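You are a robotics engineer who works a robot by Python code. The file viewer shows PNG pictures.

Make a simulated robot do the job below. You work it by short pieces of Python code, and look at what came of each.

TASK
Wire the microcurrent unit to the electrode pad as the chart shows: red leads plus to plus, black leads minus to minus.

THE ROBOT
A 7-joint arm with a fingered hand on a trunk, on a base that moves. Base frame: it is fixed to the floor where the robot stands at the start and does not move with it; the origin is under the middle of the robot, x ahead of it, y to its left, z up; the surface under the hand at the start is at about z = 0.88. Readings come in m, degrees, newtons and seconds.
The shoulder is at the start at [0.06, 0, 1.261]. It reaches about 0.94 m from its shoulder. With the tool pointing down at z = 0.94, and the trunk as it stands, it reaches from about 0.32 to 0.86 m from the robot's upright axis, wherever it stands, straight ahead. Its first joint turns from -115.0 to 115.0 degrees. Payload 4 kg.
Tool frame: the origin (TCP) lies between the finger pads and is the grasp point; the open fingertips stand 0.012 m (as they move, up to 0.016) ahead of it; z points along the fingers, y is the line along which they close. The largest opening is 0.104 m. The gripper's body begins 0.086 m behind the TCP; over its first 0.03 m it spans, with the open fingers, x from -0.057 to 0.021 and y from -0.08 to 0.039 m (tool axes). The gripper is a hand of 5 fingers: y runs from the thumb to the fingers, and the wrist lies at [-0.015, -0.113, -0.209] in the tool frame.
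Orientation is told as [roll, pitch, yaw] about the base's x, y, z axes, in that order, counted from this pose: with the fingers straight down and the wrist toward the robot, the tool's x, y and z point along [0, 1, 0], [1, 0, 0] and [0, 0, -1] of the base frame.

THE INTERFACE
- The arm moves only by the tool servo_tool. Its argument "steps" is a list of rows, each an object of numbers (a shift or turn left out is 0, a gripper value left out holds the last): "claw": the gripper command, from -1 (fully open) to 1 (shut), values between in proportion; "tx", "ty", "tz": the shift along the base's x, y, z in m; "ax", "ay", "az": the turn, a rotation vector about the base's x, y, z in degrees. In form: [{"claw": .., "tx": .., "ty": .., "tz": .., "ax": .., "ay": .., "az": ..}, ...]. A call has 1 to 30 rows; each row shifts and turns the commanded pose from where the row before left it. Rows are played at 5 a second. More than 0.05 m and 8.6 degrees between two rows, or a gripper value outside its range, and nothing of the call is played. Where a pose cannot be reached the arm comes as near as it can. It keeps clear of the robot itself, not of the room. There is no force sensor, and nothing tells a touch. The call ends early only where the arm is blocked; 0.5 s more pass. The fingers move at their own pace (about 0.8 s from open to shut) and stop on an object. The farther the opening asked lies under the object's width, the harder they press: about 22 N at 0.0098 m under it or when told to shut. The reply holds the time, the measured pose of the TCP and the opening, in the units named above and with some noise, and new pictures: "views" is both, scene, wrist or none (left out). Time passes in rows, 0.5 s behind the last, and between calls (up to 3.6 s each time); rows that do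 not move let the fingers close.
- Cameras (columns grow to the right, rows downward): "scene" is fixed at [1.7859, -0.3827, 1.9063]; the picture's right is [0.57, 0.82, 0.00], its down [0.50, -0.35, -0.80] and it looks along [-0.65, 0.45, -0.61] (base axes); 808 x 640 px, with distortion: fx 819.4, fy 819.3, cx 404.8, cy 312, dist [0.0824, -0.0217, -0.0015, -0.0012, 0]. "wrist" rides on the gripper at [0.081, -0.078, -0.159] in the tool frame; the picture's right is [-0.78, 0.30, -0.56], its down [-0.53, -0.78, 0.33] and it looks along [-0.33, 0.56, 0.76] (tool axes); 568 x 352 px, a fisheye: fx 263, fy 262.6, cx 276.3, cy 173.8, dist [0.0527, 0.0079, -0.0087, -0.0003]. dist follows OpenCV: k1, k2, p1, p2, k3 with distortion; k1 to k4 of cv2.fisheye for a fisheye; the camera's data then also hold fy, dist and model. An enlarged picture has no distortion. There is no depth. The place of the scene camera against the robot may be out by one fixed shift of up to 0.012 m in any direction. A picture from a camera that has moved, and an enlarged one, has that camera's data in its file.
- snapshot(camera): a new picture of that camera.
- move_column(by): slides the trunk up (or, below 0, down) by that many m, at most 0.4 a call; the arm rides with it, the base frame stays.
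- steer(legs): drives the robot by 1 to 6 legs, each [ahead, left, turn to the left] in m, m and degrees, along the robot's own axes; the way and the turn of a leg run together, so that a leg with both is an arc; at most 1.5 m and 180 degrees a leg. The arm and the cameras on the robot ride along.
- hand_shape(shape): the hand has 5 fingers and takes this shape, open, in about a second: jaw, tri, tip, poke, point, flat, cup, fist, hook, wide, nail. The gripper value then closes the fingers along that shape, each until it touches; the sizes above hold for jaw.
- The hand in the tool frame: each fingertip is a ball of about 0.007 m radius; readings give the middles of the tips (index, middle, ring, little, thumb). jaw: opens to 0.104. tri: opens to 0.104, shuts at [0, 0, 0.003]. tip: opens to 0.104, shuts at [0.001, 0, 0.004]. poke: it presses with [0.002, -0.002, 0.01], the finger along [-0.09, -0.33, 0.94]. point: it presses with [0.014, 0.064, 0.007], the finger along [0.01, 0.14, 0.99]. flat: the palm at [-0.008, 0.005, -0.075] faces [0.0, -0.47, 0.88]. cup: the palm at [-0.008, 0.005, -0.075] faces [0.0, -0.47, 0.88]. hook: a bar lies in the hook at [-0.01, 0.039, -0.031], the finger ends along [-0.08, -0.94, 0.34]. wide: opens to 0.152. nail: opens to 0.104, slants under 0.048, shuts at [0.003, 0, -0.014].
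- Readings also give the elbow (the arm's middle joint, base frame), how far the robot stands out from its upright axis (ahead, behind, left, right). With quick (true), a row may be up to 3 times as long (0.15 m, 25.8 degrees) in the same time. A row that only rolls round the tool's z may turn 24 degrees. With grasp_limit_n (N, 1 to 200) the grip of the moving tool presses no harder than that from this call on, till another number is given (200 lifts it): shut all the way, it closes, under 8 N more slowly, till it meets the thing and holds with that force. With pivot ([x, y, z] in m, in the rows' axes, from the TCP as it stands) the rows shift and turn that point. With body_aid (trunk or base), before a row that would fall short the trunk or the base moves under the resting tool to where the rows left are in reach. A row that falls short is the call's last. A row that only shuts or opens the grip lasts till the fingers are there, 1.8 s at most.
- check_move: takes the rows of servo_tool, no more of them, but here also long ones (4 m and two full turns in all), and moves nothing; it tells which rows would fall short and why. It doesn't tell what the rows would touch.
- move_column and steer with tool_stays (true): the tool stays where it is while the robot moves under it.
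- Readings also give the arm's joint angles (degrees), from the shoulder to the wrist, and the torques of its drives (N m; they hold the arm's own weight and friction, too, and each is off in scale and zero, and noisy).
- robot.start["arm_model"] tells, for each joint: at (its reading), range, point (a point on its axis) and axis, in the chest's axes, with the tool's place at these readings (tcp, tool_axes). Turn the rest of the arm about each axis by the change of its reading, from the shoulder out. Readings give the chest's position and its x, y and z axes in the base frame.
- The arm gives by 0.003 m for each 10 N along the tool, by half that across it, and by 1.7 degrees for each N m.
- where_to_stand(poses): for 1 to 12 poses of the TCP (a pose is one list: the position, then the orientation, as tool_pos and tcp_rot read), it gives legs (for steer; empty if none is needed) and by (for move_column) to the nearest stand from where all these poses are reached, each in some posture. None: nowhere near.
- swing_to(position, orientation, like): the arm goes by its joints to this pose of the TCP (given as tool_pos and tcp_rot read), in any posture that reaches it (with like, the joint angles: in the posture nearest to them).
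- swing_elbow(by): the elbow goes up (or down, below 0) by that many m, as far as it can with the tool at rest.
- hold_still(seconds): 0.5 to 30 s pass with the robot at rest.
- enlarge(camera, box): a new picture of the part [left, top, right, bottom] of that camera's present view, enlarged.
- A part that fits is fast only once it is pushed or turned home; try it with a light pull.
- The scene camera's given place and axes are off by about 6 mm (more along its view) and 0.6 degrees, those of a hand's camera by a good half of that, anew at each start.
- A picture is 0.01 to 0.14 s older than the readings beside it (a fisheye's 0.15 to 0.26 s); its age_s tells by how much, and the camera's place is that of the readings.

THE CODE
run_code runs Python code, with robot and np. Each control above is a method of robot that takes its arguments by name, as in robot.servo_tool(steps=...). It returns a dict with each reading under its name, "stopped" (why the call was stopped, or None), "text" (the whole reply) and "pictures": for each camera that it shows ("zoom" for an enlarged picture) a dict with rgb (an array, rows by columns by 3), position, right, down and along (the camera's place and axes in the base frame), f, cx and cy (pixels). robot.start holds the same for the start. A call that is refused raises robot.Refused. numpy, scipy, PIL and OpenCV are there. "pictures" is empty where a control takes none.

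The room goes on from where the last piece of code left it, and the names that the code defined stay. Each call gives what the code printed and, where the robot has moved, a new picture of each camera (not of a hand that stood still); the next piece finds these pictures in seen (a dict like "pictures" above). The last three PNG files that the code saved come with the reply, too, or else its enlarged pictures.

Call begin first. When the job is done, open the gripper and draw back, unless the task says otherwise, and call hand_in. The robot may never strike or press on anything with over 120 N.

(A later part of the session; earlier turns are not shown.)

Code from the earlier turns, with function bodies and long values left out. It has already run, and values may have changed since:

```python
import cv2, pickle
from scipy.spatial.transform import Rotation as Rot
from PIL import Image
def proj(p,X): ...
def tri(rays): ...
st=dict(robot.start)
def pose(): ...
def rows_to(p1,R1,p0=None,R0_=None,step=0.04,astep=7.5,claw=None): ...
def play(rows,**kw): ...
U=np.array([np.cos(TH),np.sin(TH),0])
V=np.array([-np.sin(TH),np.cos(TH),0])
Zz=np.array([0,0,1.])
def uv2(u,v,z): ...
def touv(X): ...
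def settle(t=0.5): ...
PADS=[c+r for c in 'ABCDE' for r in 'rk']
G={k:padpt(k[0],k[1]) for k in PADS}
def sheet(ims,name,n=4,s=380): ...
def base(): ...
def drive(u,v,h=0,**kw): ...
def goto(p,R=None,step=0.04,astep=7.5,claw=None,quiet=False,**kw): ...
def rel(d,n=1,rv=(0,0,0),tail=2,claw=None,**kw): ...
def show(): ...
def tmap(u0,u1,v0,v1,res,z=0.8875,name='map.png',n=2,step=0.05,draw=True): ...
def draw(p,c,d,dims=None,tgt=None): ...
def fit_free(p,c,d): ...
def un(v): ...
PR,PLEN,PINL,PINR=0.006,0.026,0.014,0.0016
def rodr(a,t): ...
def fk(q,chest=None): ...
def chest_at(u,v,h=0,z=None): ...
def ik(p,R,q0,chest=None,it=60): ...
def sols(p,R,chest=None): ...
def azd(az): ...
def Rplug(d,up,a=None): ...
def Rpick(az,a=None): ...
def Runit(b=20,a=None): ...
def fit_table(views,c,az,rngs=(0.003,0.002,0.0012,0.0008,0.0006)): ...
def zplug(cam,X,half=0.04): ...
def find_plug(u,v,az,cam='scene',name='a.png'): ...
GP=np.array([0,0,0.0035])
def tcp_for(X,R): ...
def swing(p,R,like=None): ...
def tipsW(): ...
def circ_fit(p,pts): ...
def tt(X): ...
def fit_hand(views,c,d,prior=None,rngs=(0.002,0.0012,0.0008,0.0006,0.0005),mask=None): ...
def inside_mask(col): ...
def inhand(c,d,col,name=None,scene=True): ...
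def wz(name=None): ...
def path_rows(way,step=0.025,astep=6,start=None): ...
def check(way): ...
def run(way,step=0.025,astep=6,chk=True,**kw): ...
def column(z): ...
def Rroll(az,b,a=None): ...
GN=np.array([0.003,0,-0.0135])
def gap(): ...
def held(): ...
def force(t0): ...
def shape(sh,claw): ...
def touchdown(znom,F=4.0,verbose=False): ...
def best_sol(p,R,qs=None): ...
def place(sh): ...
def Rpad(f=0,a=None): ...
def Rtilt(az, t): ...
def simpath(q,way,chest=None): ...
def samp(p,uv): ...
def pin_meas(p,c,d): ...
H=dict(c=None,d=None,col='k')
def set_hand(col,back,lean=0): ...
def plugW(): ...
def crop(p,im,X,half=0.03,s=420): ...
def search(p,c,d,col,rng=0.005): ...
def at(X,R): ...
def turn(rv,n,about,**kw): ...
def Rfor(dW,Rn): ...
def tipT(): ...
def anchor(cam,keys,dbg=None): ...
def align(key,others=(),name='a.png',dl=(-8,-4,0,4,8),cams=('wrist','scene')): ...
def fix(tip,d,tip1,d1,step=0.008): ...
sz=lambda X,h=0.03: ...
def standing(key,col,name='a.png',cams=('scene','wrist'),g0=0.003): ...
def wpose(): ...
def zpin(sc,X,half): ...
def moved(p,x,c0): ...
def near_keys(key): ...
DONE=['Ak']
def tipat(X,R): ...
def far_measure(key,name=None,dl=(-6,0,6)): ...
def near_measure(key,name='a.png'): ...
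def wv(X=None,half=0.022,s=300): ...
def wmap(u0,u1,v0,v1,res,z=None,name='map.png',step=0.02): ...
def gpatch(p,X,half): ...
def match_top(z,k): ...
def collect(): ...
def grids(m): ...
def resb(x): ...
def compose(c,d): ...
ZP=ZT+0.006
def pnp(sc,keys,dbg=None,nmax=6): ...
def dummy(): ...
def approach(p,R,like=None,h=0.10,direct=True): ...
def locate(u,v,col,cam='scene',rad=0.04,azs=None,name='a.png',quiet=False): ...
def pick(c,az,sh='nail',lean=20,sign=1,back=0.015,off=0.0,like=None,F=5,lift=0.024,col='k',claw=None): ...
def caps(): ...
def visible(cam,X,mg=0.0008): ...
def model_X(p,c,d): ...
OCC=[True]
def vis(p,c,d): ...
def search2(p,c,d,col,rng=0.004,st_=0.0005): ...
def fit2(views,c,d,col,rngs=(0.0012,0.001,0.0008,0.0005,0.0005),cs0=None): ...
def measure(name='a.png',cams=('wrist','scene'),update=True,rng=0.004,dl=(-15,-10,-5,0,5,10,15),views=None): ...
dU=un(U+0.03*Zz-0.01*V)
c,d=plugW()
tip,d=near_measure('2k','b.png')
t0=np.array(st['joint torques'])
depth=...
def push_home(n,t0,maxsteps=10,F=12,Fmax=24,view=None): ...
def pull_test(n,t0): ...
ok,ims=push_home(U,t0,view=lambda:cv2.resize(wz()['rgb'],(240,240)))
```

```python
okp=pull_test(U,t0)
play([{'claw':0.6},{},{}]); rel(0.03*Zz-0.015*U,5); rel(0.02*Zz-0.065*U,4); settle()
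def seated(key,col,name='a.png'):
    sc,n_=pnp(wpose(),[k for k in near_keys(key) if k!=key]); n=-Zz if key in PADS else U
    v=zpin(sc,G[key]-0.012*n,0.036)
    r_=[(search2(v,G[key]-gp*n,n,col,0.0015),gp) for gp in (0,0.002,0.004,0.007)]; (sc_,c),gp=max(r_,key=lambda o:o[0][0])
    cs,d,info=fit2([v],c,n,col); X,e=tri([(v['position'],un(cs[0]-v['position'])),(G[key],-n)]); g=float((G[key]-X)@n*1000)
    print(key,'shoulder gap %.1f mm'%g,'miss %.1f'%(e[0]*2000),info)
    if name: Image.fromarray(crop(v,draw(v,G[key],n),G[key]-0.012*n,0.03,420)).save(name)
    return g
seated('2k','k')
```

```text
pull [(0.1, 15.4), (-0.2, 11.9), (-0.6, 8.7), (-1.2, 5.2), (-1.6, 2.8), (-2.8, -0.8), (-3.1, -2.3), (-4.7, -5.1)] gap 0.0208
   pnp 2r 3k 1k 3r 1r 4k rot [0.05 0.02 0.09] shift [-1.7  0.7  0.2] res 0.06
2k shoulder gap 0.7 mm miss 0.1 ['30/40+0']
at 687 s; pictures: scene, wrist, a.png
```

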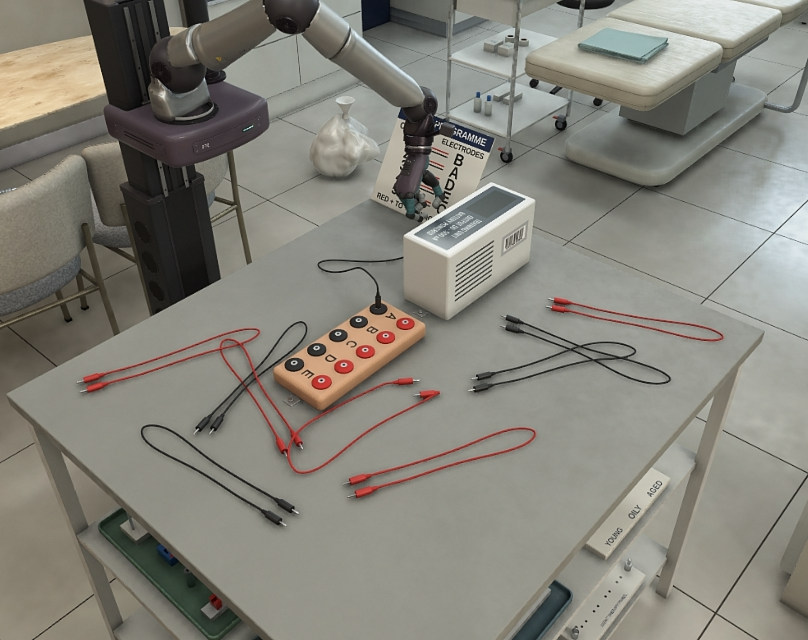

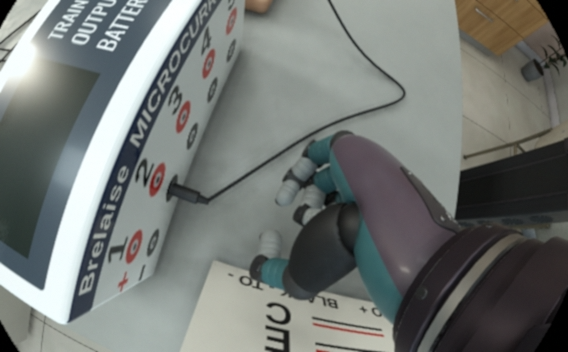

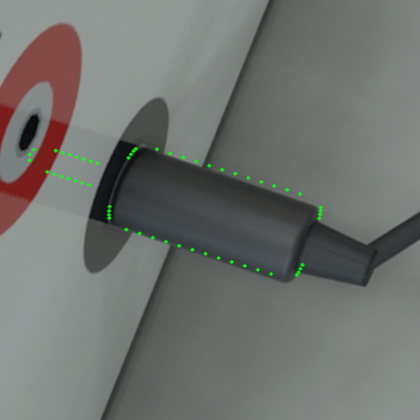

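```python
DONE.append('2k')
rel(0.22*Zz-0.08*U-0.08*V,8)
R=Rpick(90,0); swing(uv2(0.50,0.15,1.30),R,like=ik(uv2(0.50,0.15,1.30),R,[0,10,0,110,0,30,0])[0])
drive(0.06,-0.35,0); settle()
def floormap(pics,u0,u1,v0,v1,res=0.005,name='map.png'):
    us=np.arange(u1,u0,-res); vs=np.arange(v1,v0,-res); A,B=np.meshgrid(us,vs,indexing='ij'); P=A.reshape(-1,1)*U+B.reshape(-1,1)*V; outs=[]
    for p in pics:
        uv=proj(p,P).astype(np.float32).reshape(len(us),len(vs),2); im=cv2.remap(p['rgb'],uv[...,0],uv[...,1],cv2.INTER_LINEAR)
        im[(((P-p['position'])@p['along'])<0.1).reshape(im.shape[:2])]=0
        for a in np.arange(np.ceil(u0*2)/2,u1,0.5):
            cv2.line(im,(0,int((u1-a)/res)),(len(vs),int((u1-a)/res)),(0,90,255),1); cv2.putText(im,'%.1f'%a,(1,int((u1-a)/res)-2),0,0.4,(255,255,0),1)
        for b in np.arange(np.ceil(v0*2)/2,v1,0.5):
            cv2.line(im,(int((v1-b)/res),0),(int((v1-b)/res),len(us)),(0,90,255),1); cv2.putText(im,'%.1f'%b,(int((v1-b)/res)+2,11),0,0.4,(255,255,0),1)
        outs.append(im)
    Image.fromarray(np.hstack(outs)).save(name)
F1=wpose()
run([(uv2(0.45,-0.62,1.35),Rroll(35,25,0))],step=0.04); settle(); F2=wpose()
floormap([F1,F2],-1.0,2.8,-2.3,0.3,res=0.0055)
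```

```text
t 696.4 uvz [0.498  0.151  1.3013] rot [0.0, 0.2, 13.4] open 0.0218 q [-69.4, 58.2, -131.3, 119.7, 74.8, 88.0, -64.6]
base [ 0.062 -0.347 -0.7  ] out [0.464, 0.276, 0.353, 0.276]
t 703.0 uvz [ 0.448  -0.6222  1.3491] rot [-0.1, -25.2, -41.4] open 0.0218 q [-42.5, 63.7, -129.2, 121.0, 88.1, 57.5, -47.3]
at 704 s; pictures: scene, wrist, map.png
```

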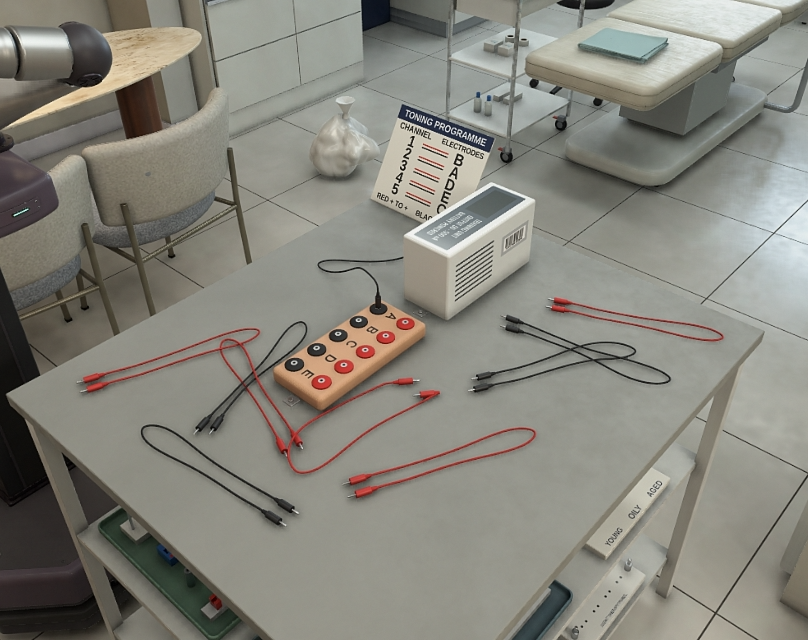

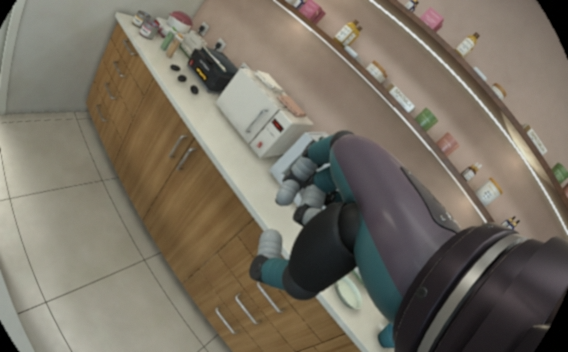

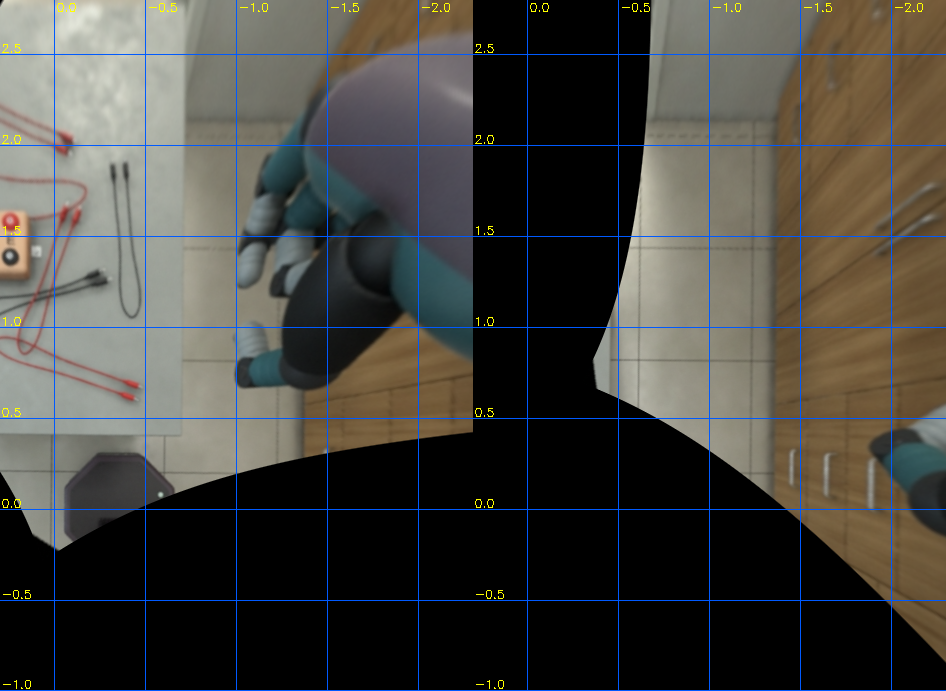

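```python
def travel(z=1.20,r=0.55):
    u,v,h=base(); R=Rpick(90+h,0); p=uv2(u,v,z)+r*azd(h)
    if st['tool_pos'][2]<1.17: rel((1.2-st['tool_pos'][2])*Zz,int(np.ceil((1.2-st['tool_pos'][2])/0.04)))
    swing(p,R,like=[0,10,0,118,0,15,0])
travel()
drive(0.06,-0.80,90)
drive(0.82,-0.79,90)
drive(0.82,-0.76,90); print(st['stopped'])
tmap(0.42,1.25,-0.47,0.3,0.0008,n=2);
```

```text
t 708.3 uvz [ 0.613  -0.3546  1.1999] rot [-0.3, 0.1, 12.9] open 0.0217 q [2.7, 12.8, 0.2, 107.8, 3.3, 22.5, -5.2]
base [ 0.062 -0.792 91.9  ] out [0.614, 0.276, 0.276, 0.276]
base [ 0.825 -0.783 90.5  ] out [0.614, 0.276, 0.276, 0.276]
base [ 0.821 -0.757 90.4  ] out [0.615, 0.276, 0.276, 0.276]
None
at 721 s; pictures: scene, wrist, map.png
```

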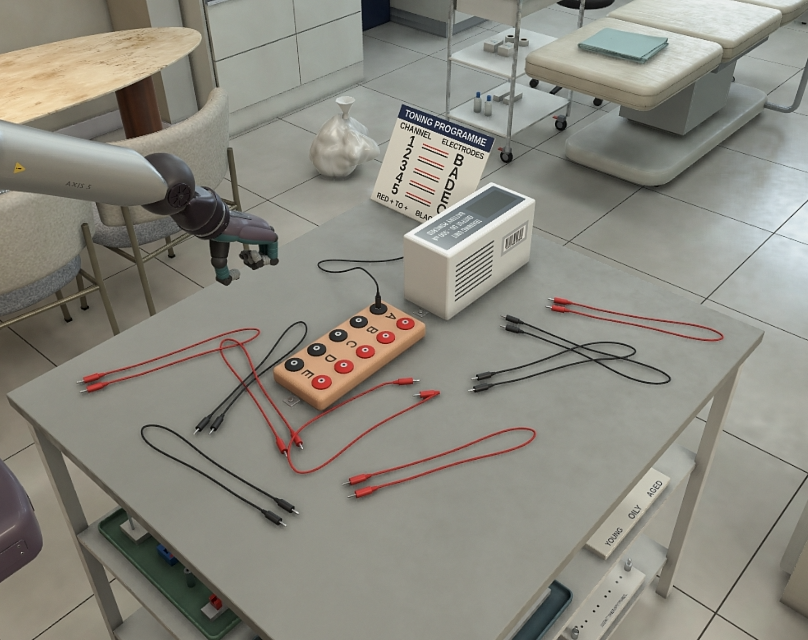

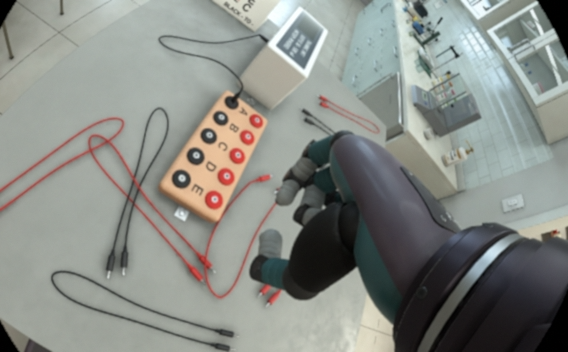

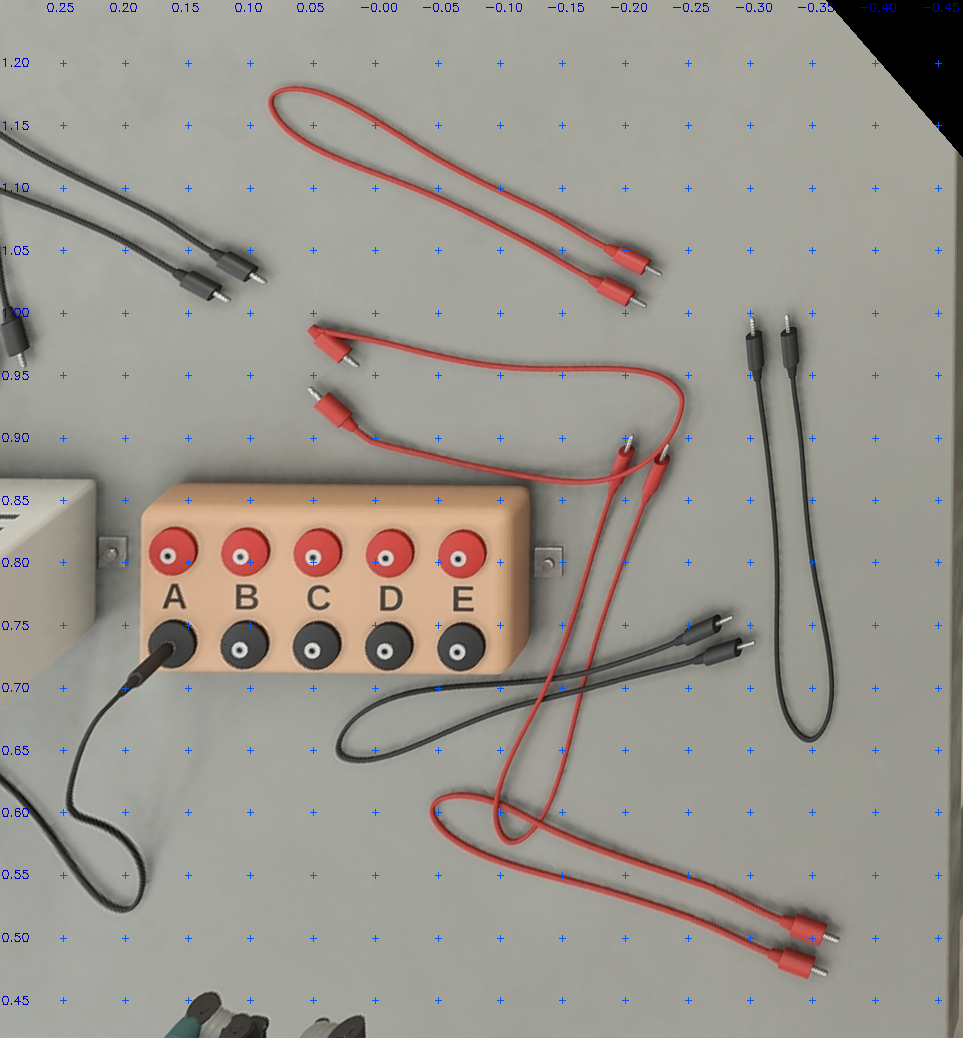

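```python
def shift_plug(u,v,col,az0,to,az1=None,sign=None,lean=0,gapside=None,via=(),h=0.012,like=None):
    """light fingertip pinch: carry a plug low to `to`. gapside: azimuth toward the neighbour plug"""
    c,az,sc=locate(u,v,col,'scene',0.008,azs=az0+np.arange(-24,25,6),name=None)
    if sc<0.8: return False
    if sign is None: sign=1 if abs((az-90-base()[2]+180)%360-180)<100 else -1
    R=Rpick(az if sign>0 else az+180,lean); off=0 if gapside is None else -0.0015*np.sign(azd(gapside)@R[:,1])
    if not pick(c,az,'tip',lean,sign,back=0.013,off=off,lift=h,col=col,like=like): return False
    az1=az if az1 is None else az1; a0=az if sign>0 else az+180; daz=(az1-az+180)%360-180
    pts=list(via)+[to]; way=[]
    for i,q in enumerate(pts):
        Ri=Rpick(a0+daz*min(1,(i+1)/max(1,len(pts)-1)),lean); way.append((uv2(q[0],q[1],(q[2] if len(q)>2 else ZP+0.002+h))-Ri@GP,Ri))
    ok=run(way,step=0.02); print('held',held())
    rel((0.8935-st['tool_pos'][2])*Zz,3); play([{'claw':0.6},{},{}]); rel(0.07*Zz,3); return ok
shift_plug(0.973,-0.332,'k',0,(0.985,-0.385),az1=-12,gapside=90)
settle(3)
tmap(0.85,1.1,-0.47,-0.15,0.0006,n=1);
```

```text
scene plug mid [ 0.9722 -0.3315] az 5.2 score 1.28 err 0.03
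t 724.3 uvz [ 0.9741 -0.3313  0.9907] rot [0.1, -0.2, 108.6] open 0.0217 q [40.6, 35.5, 5.5, 126.3, 116.9, 23.1, -155.0]
t 728.8 uvz [ 0.9965 -0.3288  0.9371] rot [0.1, -0.2, 108.6] open 0.0187 q [37.6, 46.4, -0.9, 121.3, 121.9, 29.8, -161.8]
scene plug mid [ 0.9738 -0.334 ] az 19.8 score 1.01 err 0.07
wrist plug mid [ 0.9708 -0.3343] az 5.2 score 1.26 err 0.03
t 730.3 uvz [ 0.9724 -0.3355  0.9062] rot [-0.2, 0.4, 116.0] open 0.0187 q [30.4, 52.0, -7.2, 120.9, 121.3, 36.7, -164.8]
touch [(0.8927, np.float64(-0.6)), (0.8926, np.float64(4.1))]
gap 0.0216 0.0219 open 0.0021
t 737.8 uvz [ 0.9854 -0.3838  0.9039] rot [-0.1, 0.1, 91.7] open 0.0021 q [9.9, 57.8, -27.9, 131.4, 145.8, 52.1, -152.8]
held True
at 745 s; pictures: scene, wrist, w.png, map.png
```

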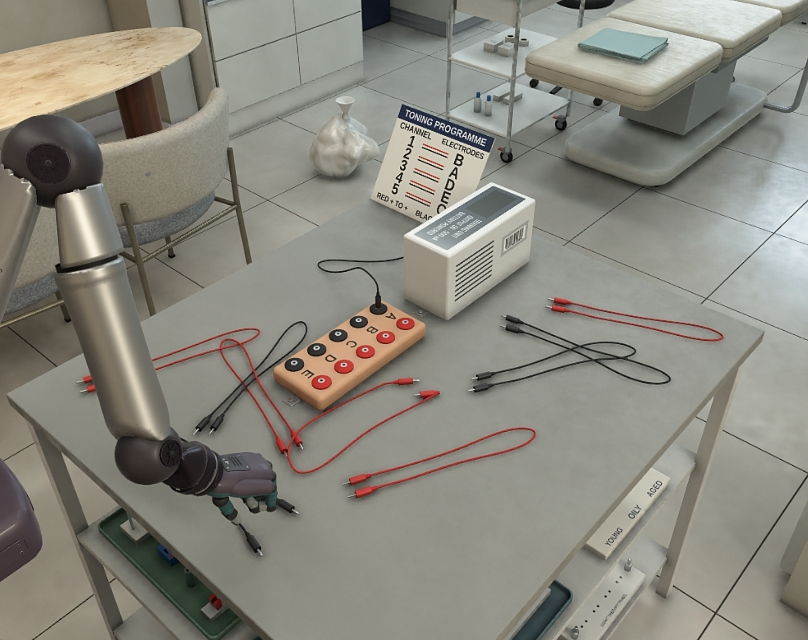

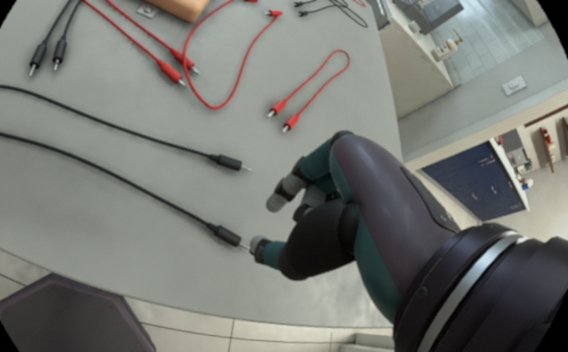

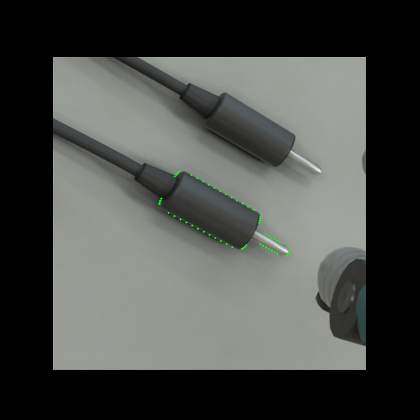

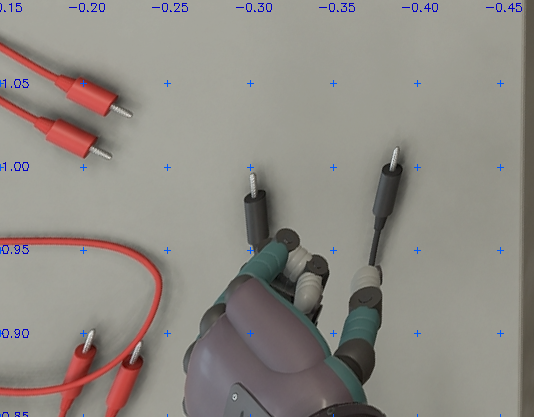

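```python
def plan(p,R,way):
    out=[]
    for q,m,e in sols(p,R):
        qe,w,err,ez=simpath(q,way); out.append((min(m,w,25)-1000*max(0,err-0.002)-300*max(0,1.17-min(e,ez))-0.06*abs(q[2]),q,qe,w,err,ez))
    out.sort(key=lambda o:-o[0])
    for o in out[:2]: print('plan',round(o[0]),np.round(o[1]),o[2],o[3],o[4],o[5])
    return out[0][1] if out and out[0][0]>-15 else None
def pick(c,az,sh='nail',lean=20,sign=1,back=0.015,off=0.0,like=None,F=5,lift=0.024,col='k',claw=None,then=None):
    a2=lambda az:az if sign>0 else az+180
    R=Rpick(a2(az),lean); g=GN if sh=='nail' else GP; X=c-back*azd(az)
    if like is None:
        like=plan(X-R@g,R,then or [(X-R@g+0.1*Zz,R)])
        if like is None: print('no plan'); return False
    if not approach(X-R@g,R,like): return False
    shape(sh,claw or (0.58 if sh=='nail' else 0.63))
    if not run([(X-R@g+0.045*Zz-0.025*azd(az)*sign,R)],step=0.03): return False
    res=[locate(*touv(c-0.013*azd(az))[:2],col,cam,0.012,azs=az+np.arange(-20,21,4),name='w.png' if cam=='wrist' else None) for cam in ('scene','wrist')]
    good=sorted([r for r in res if r[2]>0.85],key=lambda r:-r[2])
    if not good: print('plug not confirmed'); return False
    if len(good)==2 and (np.linalg.norm(good[0][0]-good[1][0])>0.0035 or abs(good[0][1]-good[1][1])>5): good=good[:1]
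    c=np.mean([r[0] for r in good],0); az=np.mean([r[1] for r in good])
    R=Rpick(a2(az),lean); X=c-back*azd(az)
    run([(X-R@g+0.035*Zz+off*R[:,1],R),(X-R@g+0.016*Zz+off*R[:,1],R)],step=0.015,chk=False)
    touchdown(0.873 if sh=='nail' else 0.8915)
    play([{'claw':1.0},{},{}],grasp_limit_n=F); g0=gap()
    rel(lift*Zz,int(np.ceil(lift/0.008))); print('gap',round(g0,4),round(gap(),4),'open',st['opening'])
    f=np.array(st['fingertips']); a=np.radians(lean); d=np.array([np.cos(a),0,np.sin(a)])*sign; up=np.array([np.sin(a),0,-np.cos(a)])
    gg=np.array([g[0],(f[0,1]+f[4,1])/2,g[2]]); H.update(c=gg+back*d-(0.003 if sh=='tip' else 0.001)*up,d=d,col=col,g=gg)
    return held()
def nominal(lean=20,back=0.015):
    a=np.radians(lean); d=np.array([np.cos(a),0,np.sin(a)]); H.update(c=GN+back*d,d=d,g=GN.copy())
def W(u,v,z,R): return (uv2(u,v,z)-R@H['g'],R)
def safe_run(way,step=0.02,astep=6):
    """waypoint by waypoint; stops if the plug is lost"""
    if not check(way): return False
    p0,R0_=pose()
    for p1,R1 in way:
        r=play(rows_to(p1,R1,p0,R0_,step=step,astep=astep)); p0,R0_=p1,R1
        if r.get('stopped') or not held(): print('LOST or stopped',gap()); return False
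    play([{},{}]); show(); return True
nominal(); Rp=Rpad(20,20)
way=[W(0.95,-0.29,1.05,Rpick(20,20)),W(0.80,-0.22,1.15,Rpick(110,10)),W(0.70,-0.05,1.15,Rpick(190,-20)),(tipat(G['Bk']+0.06*Zz-0.02*U,Rp),Rp),(tipat(G['Bk']+0.03*Zz,Rp),Rp)]
c,az,sc=locate(0.968,-0.302,'k',rad=0.01,cam='wrist',name=None)
ok=pick(c,az,'nail',20,then=way+[(tipat(G['Bk']-0.014*Zz,Rp),Rp)])
if ok: ok=safe_run(way)
if ok: tip,d=align('Bk',['Br','Ck'],dl=(-15,-10,-5,0,5,10,15))
```

```text
wrist plug mid [ 0.9687 -0.3044] az 5.4 score 1.26 err 0.03
plan 23 [ 28.  76.  32.  80. 125. -81.  29.] [ -16.   95.    1.   30.   78.  -47. -135.] 27 0.0 1.22
plan 18 [-29.  91. -59.  80.  42.  74. 150.] [-23.  96. -25.  30. -75.  40.  45.] 28 0.0 1.21
t 751.0 uvz [ 0.9678 -0.304   1.1796] rot [19.9, -0.1, -71.1] open 0.0203 q [29.5, 37.8, 34.2, 84.7, 143.9, -103.5, 12.1]
t 753.3 uvz [ 0.9704 -0.306   0.974 ] rot [19.9, -0.1, -71.1] open 0.0203 q [26.3, 59.9, 28.6, 87.2, 135.3, -83.6, 23.6]
t 757.5 uvz [ 0.9425 -0.3071  0.9174] rot [20.3, 0.2, -71.1] open 0.0215 q [22.4, 66.9, 27.5, 85.3, 134.0, -79.7, 28.8]
scene plug mid [ 0.9696 -0.3036] az 5.2 score 1.28 err 0.05
wrist plug mid [ 0.9685 -0.3047] az 4.7 score 1.20 err 0.15
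t 759.0 uvz [ 0.9683 -0.303   0.8896] rot [19.8, -0.2, -71.6] open 0.0215 q [24.0, 71.1, 25.7, 81.3, 132.3, -78.6, 26.1]
touch [(0.8745, np.float64(-0.5)), (0.8732, np.float64(0.4)), (0.8732, np.float64(3.6)), (0.873, np.float64(7.0))]
gap 0.0225 0.0225 open 0.0073
t 779.2 uvz [0.7768 0.0827 0.9786] rot [-69.8, 0.0, 123.2] open 0.0066 q [-8.3, 88.2, 23.9, 38.7, 57.6, -54.7, -137.8]
front [20.1 -2.5 -7.5] lean 9.7 side 0.2 back 17.9 off [-0.5  0.1  3. ] skew 1.7 ['23/29+6', '25/28+7'] gap 0.0207
   tip-socket uvz mm [-1.9 -1.4 26.9] axis [-0.173 -0.058 -0.983] skew 0.1 [('Bk', array([-1. ,  0.9,  1.2])), ('Br', array([-0., -0.,  0.]))]
at 779 s; pictures: scene, wrist, w.png, a.png
```

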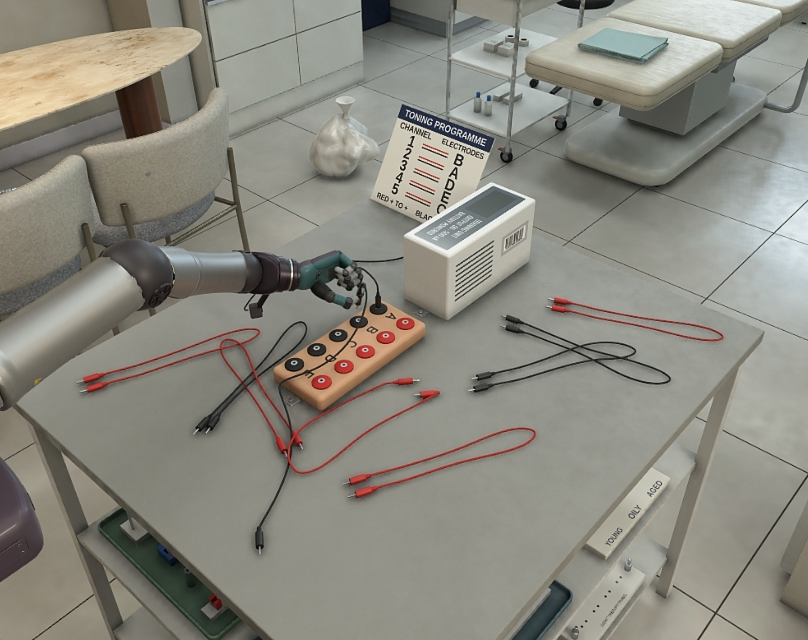

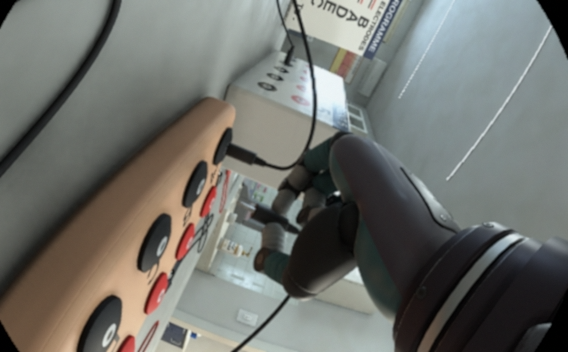

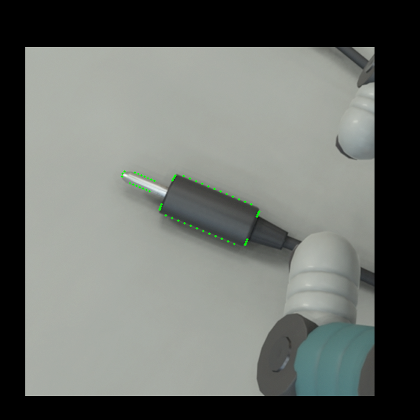

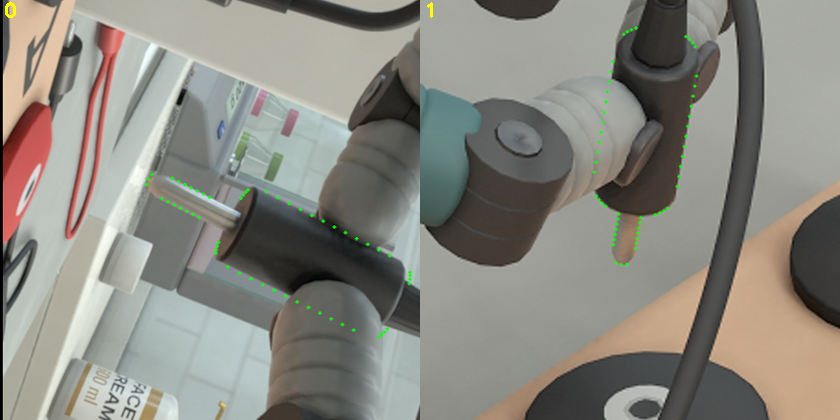

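```python
def lean_now(): return np.degrees(np.arctan2(H['d'][2],H['d'][0]))
def slant(minlean=17):
    """plug direction to enter with, so that the hand leans at least minlean"""
    t=max(0,minlean-lean_now()); y=pose()[1][:,1].copy(); y[2]=0
    return Rot.from_rotvec(un(y)*t,degrees=True).apply(-Zz)
def enter_pad(key,tip,d,others,minlean=17):
    d1=slant(minlean); fix(tip,d,G[key]-0.009*d1,d1,step=0.008)
    tip,d=align(key,others,name=None,dl=(-5,0,5)); d1=slant(minlean)
    fix(tip,d,G[key]-0.003*d1,d1,step=0.004)
    tip,d=align(key,others,name='b.png',dl=(-5,0,5))
    lat=tip-G[key]; lat=lat-d*(lat[2]/d[2])
    if np.linalg.norm(lat)>0.003 or not held(): print('off by',lat); return None
    t0=np.array(st['joint torques']); Xv=G[key]+0.014*Zz; ims=[]
    rel(G[key]-0.001*d-tip,1,tail=1); rel(0.004*d,2,tail=1); ims.append(sz(Xv)); print(touv(force(t0)).round(1),gap())
    L_=(tipT()-H['g'])@H['d']; g0=G[key]+(0.003-L_)*d; g1=G[key]+(L_-0.0065)*Zz
    for i in range(3):
        rel((g1-g0)/3,1,tail=1); ims.append(sz(Xv)); f=force(t0); print(touv(f).round(1),gap())
        if f[2]>5: break
    sheet(ims,'a.png',n=4,s=300); return t0
print(slant(),lean_now())
t0=enter_pad('Bk',tip,d,['Br','Ck','Cr'])
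```

```text
[-0.1064 -0.0696 -0.9919] 9.69795425918967
front [18.9 -2.6 -8.2] lean 8.7 side -2.0 back 16.5 off [-0.4  0.6  2.8] skew 0.4 ['23/28+7', '29/30+3'] gap 0.0217
   tip-socket uvz mm [ 1.4 -2.6 10.1] axis [-0.122 -0.083 -0.989] skew 0.4 [(None, None), ('Bk', array([-0.1, -0. ,  0.1]))]
front [19.5 -2.4 -8.4] lean 8.0 side -2.2 back 17.1 off [-0.4  0.9  2.7] skew 1.1 ['24/27+4', '28/30+5'] gap 0.0217
   tip-socket uvz mm [-0.4 -0.2  2. ] axis [-0.146 -0.06  -0.988] skew 1.2 [(None, None), ('Br', array([-0., -0.,  0.]))]
[0.7 1.4 1. ] 0.021699999999999997
[ 0.7 -0.6  2.7] 0.0224
[ 0.6 -0.7  3. ] 0.0208
[ 1.2 -1.7  3.6] 0.0208
at 785 s; pictures: scene, wrist, b.png, a.png
```

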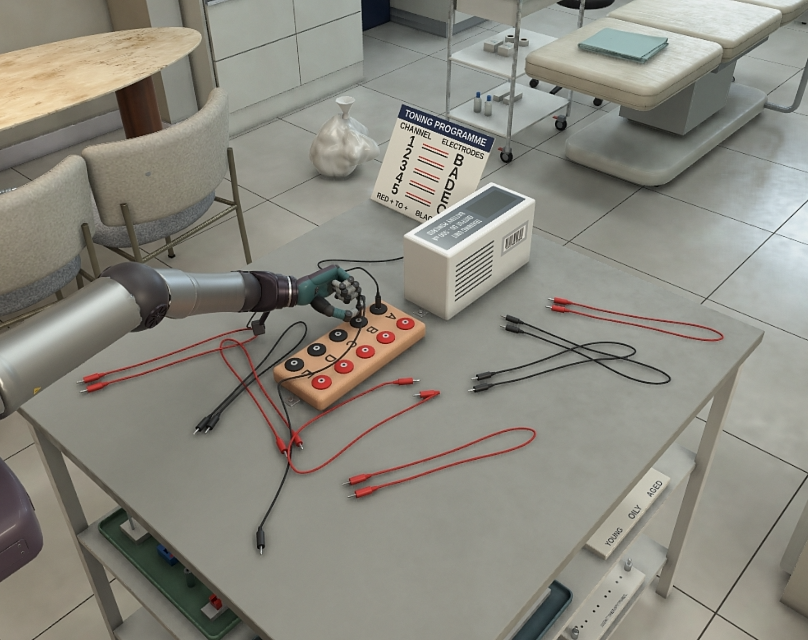

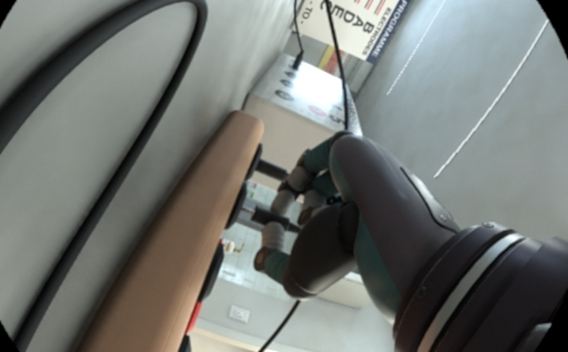

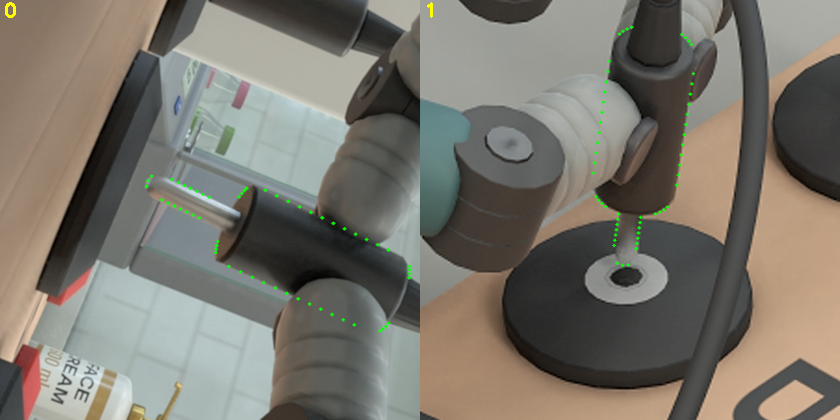

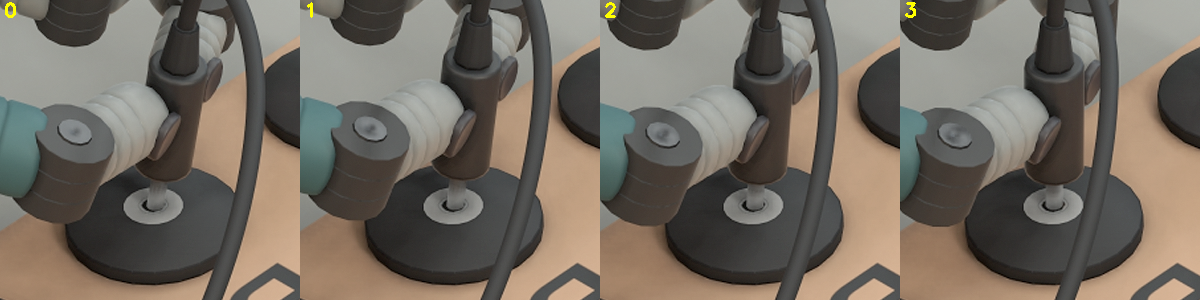

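```python
def regrip_pad(key,f,lean=24,back=0.017):
    col=H['col']; gN=np.array([0.003,-0.002,-0.0138]); R=Rpad(f,lean)
    play([{'claw':0.64},{},{}]); OCC[0]=True
    gp,d=standing(key,col,name=None,cams=('scene',))
    if not(0.003<gp<0.0115): print('odd gap'); gp=0.0075
    Xg=G[key]+(gp+back)*Zz
    goto(Xg-R@gN,R,step=0.004,astep=3,quiet=True)
    for i in range(3):
        play([{'claw':1.0},{},{}],grasp_limit_n=5); set_hand(col,back,lean); H['g'][2]=-0.0138
        views,cs,d=measure('b.png',dl=(-5,0,5)); p,R_=pose()
        off=H['c']-((H['c']-H['g'])@H['d'])*H['d']-H['g']; offW=R_@off; e=offW@azd(f)
        if abs(e)<0.0013 and held(): return True
        play([{'claw':0.66},{},{}]); rel(e*azd(f),1)
    return False
def finish_pad(key,f):
    t0=np.array(st['joint torques']); Xv=G[key]+0.014*Zz
    ok,ims=push_home(-Zz,t0,maxsteps=9,view=lambda:sz(Xv)); sheet(ims[-4:],'a.png',n=4,s=300)
    if ok: rel(-0.001*Zz,1,tail=1)
    okp=pull_test(-Zz,t0)
    play([{'claw':0.62},{},{}]); gp,d=standing(key,H['col'],name='b.png',cams=('scene',))
    return okp and gp<0.0012
if regrip_pad('Bk',20): print(finish_pad('Bk',20))
```

```text
Bk shoulder gap mm [10.3] axis [-0.104  0.017 -0.994] ['31/31+0']
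front [19.4 -2.3 -4. ] lean 19.0 side -0.4 back 18.7 off [-1.3  0.   3.7] skew 0.5 ['19/29+4', '26/29+0'] gap 0.0216
front [21.9 -2.4 -7.6] lean 19.3 side -2.5 back 19.8 off [ 0.1  0.5 -0.4] skew 1.2 ['26/32+1', '25/29+1'] gap 0.0220
push [(0.8, 2.6, 21.5), (2.4, 5.0, 21.4), (4.5, 5.6, 21.9), (4.8, 7.7, 21.5), (5.6, 11.2, 21.5), (6.3, 14.2, 21.0), (7.0, 16.1, 21.0), (8.9, 17.1, 20.9), (13.9, 8.9, 20.3)] snap
pull [(0.6, 6.1), (0.5, 3.5), (0.3, 2.4), (1.2, 1.8), (1.1, -2.0), (0.4, -6.6)] gap 0.0203
Bk shoulder gap mm [1.0] axis [-0.047 -0.015 -0.999] ['18/29+0']
True
at 807 s; pictures: scene, wrist, a.png, b.png
```

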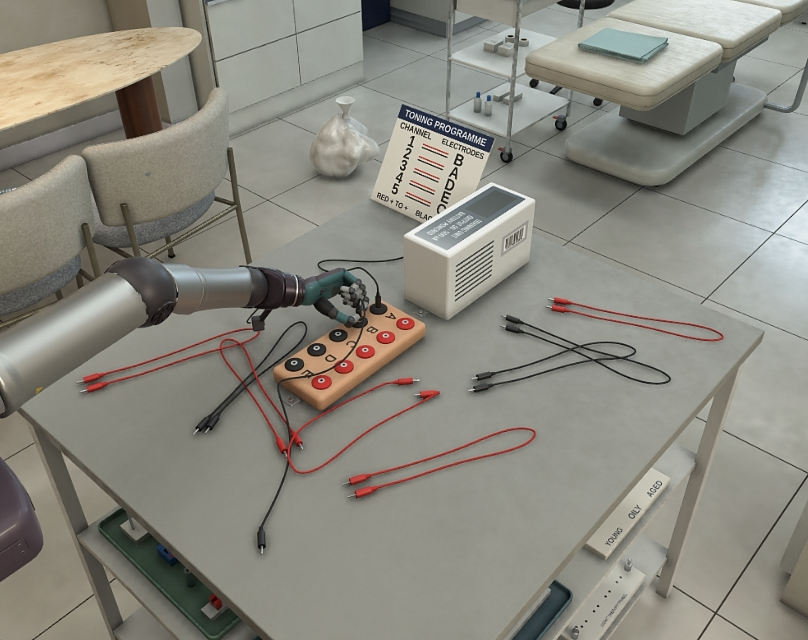

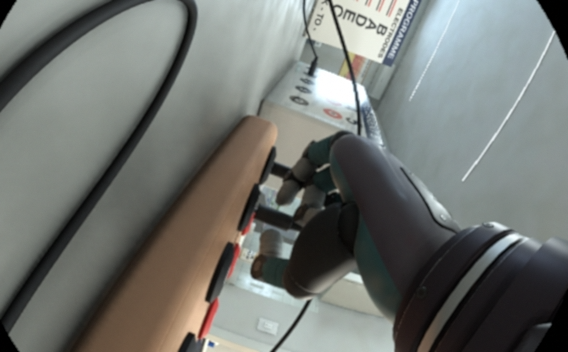

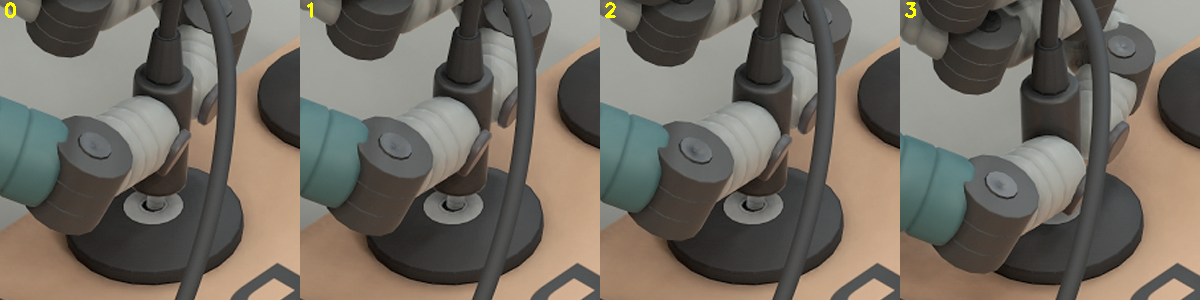

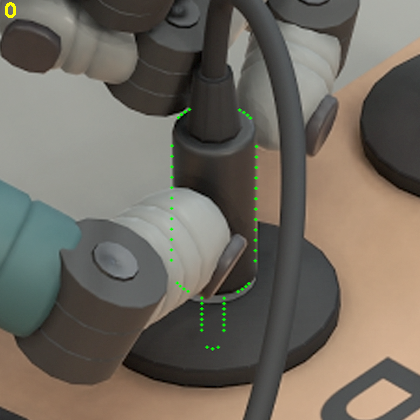

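```python
def retreat_pad(f):
    rel(-0.03*azd(f)+0.012*Zz,4); rel(-0.03*azd(f)+0.10*Zz,5)
retreat_pad(20)
OCC[0]=False
for k in ('Ak','Bk'): standing(k,'k',name=None,cams=('scene',))
OCC[0]=True
sheet([crop(*(lambda z:(z,z['rgb']))(zplug('scene',G[k]+0.008*Zz,0.03)),G[k]+0.008*Zz,0.02,450) for k in ('Ak','Bk')],'a.png',n=2,s=450)
```

```text
Ak shoulder gap mm [0.3] axis [-0.028  0.029 -0.999] ['38/40+0']
Bk shoulder gap mm [1.3] axis [-0.036  0.017 -0.999] ['37/40+0']
at 809 s; pictures: scene, wrist, a.png
```

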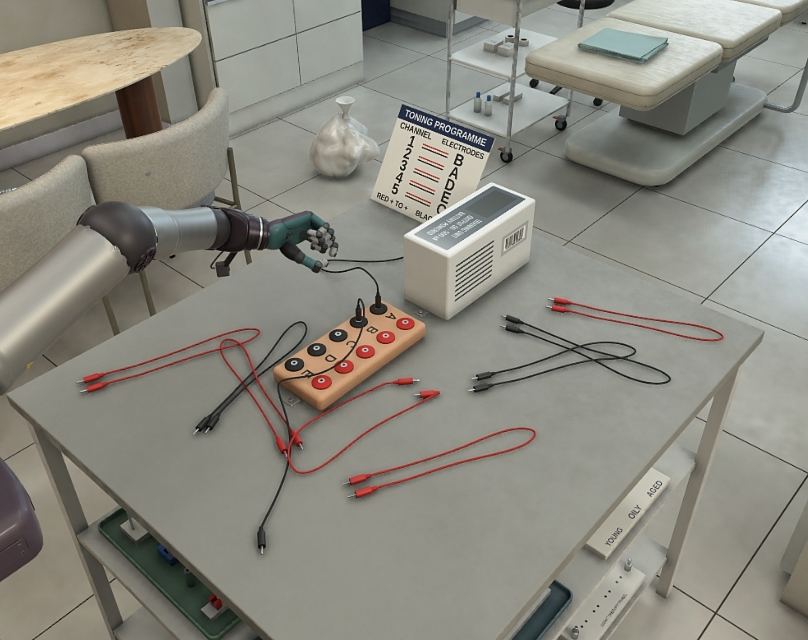

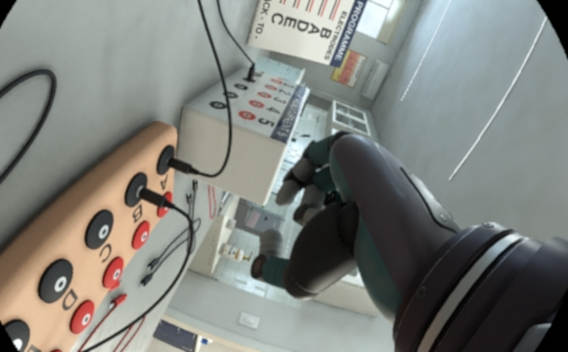

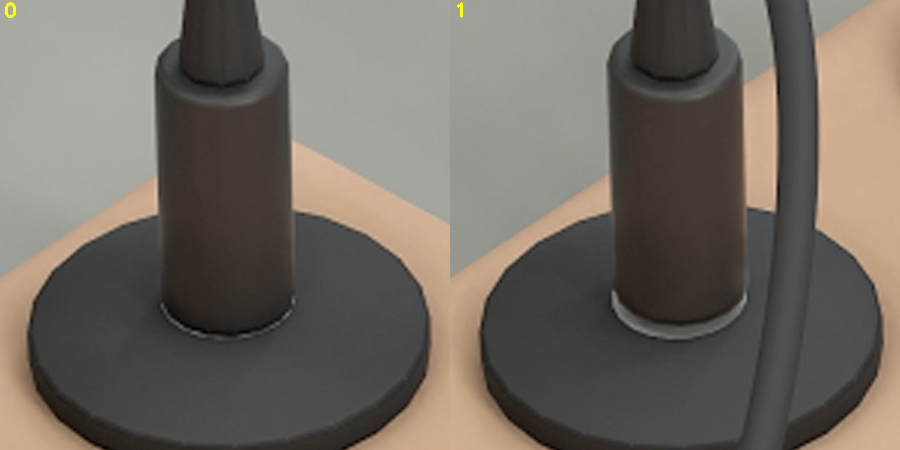

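```python
def regrip_pad(key,f,lean=24,back=0.017,gp=None):
    col=H['col']; gN=np.array([0.003,-0.002,-0.0138]); R=Rpad(f,lean)
    play([{'claw':0.64},{},{}]); d=-Zz
    if gp is None:
        gp,d=standing(key,col,name=None,cams=('scene',))
        if not(0.003<gp<0.012): print('odd gap'); gp=0.008
        if d@-Zz<0.97: d=-Zz
    Xg=G[key]-(gp+back)*d
    goto(Xg-R@gN,R,step=0.004,astep=3,quiet=True)
    for i in range(3):
        play([{'claw':1.0},{},{}],grasp_limit_n=5); set_hand(col,back,lean); H['g'][2]=-0.0138
        views,cs,d=measure('b.png',dl=(-5,0,5)); p,R_=pose()
        off=H['c']-((H['c']-H['g'])@H['d'])*H['d']-H['g']; e=(R_@off)@azd(f)
        if abs(e)<0.0013 and held():
            h=gp+(H['c']-H['g'])@H['d']+0.003; s=h*np.array([d[0],d[1],0.]); print('   straighten',(touv(s)*1000).round(1))
            if np.linalg.norm(s)>0.001: rel(s,2)
            return True
        play([{'claw':0.66},{},{}]); rel(e*azd(f),1)
    return False
def push_home(n,t0,maxsteps=10,F=12,Fmax=24,view=None,seat=12):
    play([{'claw':1.0},{}],grasp_limit_n=F); p0=pose()[0]; log=[]; fm=0; ims=[]; ok=False; last=0
    for i in range(maxsteps+4):
        rel(0.002*n if not ok else 0.0012*n,1,tail=1); f=-force(t0)@n; adv=(pose()[0]-p0)@n*1000; log.append((round(float(adv),1),round(float(f),1),round(gap()*1000,1)))
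        if view: ims.append(view())
        if not held(): break
        if ok and f>seat: break
        if not ok and fm>5.5 and (f<fm-2 or (adv-last>2.9 and f<fm+0.5)): ok=True; log.append('snap')
        fm=max(fm,f); last=adv
        if f>Fmax or (not ok and i>=maxsteps-1): break
    print('push',log); return ok,ims
def pull_test(n,t0,lim=2.5):
    log=[]; p0=pose()[0]
    for i in range(12):
        f0=log[-1][1] if log else 9
        rel(-(0.0015 if f0>3 else 0.0009)*n,1,tail=1); f=-force(t0)@n; log.append((round(float((pose()[0]-p0)@n*1000),1),round(float(f),1)))
        if f<-lim: break
    rel(0.0015*n,1,tail=1); print('pull',log,'gap',round(gap(),4)); return f<-lim
R=Rpad(20,24); gN=np.array([0.003,-0.002,-0.0138]); Xg=G['Bk']+0.018*Zz
run([(Xg-R@gN-0.035*azd(20)+0.015*Zz,R),(Xg-R@gN-0.015*azd(20),R)],step=0.02)
if regrip_pad('Bk',20,gp=0.0013):
    t0=np.array(st['joint torques']); play([{'claw':1.0},{}],grasp_limit_n=12); ims=[]
    for i in range(6):
        rel(-0.0015*Zz,1,tail=1); f=force(t0)[2]; OCC[0]=True; print(round(f,1),standing('Bk','k',name=None,cams=('scene',))[0])
        if f>14: break
    pull_test(-Zz,t0); play([{'claw':0.62},{},{}])
retreat_pad(20)
def padcheck(keys):
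    OCC[0]=False
    out=[standing(k,k[1],name=None,cams=('scene',))[0] for k in keys]; OCC[0]=True
    sheet([crop(*(lambda z:(z,z['rgb']))(zplug('scene',G[k]+0.008*Zz,0.03)),G[k]+0.008*Zz,0.02,300) for k in keys],'c.png',n=min(5,len(keys)),s=300); return out
padcheck(['Ak','Bk'])
```

```text
t 811.5 uvz [0.7627 0.0793 0.9377] rot [-65.9, 0.0, 123.4] open 0.0205 q [-9.4, 93.0, 25.9, 33.6, 58.4, -52.5, -137.6]
front [19.9 -4.6 -4.6] lean 23.9 side -0.9 back 19.2 off [-0.6 -0.1  1.4] skew 1.6 ['28/30+0', '22/28+0'] gap 0.0220
front [19.3 -3.4 -8.4] lean 22.9 side -3.3 back 17.2 off [ 0.6  0.6 -1.2] skew 0.6 ['27/33+0', '23/28+0'] gap 0.0228
front [19.3 -3.7 -6.1] lean 24.5 side -1.3 back 18.0 off [-0.1 -0.6  0.2] skew 0.5 ['24/31+0', '26/29+0'] gap 0.0209
   straighten [ 0.3 -0.4  0. ]
Bk shoulder gap mm [2.0] axis [-0.013 -0.052 -0.999] ['23/29+0']
4.6 0.002
Bk shoulder gap mm [2.0] axis [-0.01  -0.053 -0.999] ['24/29+0']
6.9 0.002
Bk shoulder gap mm [2.1] axis [-0.006 -0.085 -0.996] ['23/29+0']
10.1 0.0021000000000000003
Bk shoulder gap mm [2.1] axis [-0.004 -0.087 -0.996] ['24/29+0']
12.0 0.0021000000000000003
Bk shoulder gap mm [1.3] axis [-0.001 -0.033 -0.999] ['22/28+1']
9.2 0.0013
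Bk shoulder gap mm [1.0] axis [-0.001 -0.042 -0.999] ['23/28+0']
11.6 0.001
pull [(0.1, 10.4), (-0.1, 7.6), (0.1, 5.2), (-0.2, 3.5), (-0.6, 1.2), (-1.1, -0.2), (-0.3, -0.2), (-0.6, -2.8)] gap 0.0208
Ak shoulder gap mm [0.3] axis [-0.028  0.03  -0.999] ['38/40+0']
Bk shoulder gap mm [0.3] axis [-0.019  0.011 -1.   ] ['38/40+0']
at 837 s; pictures: scene, wrist, b.png, c.png
```

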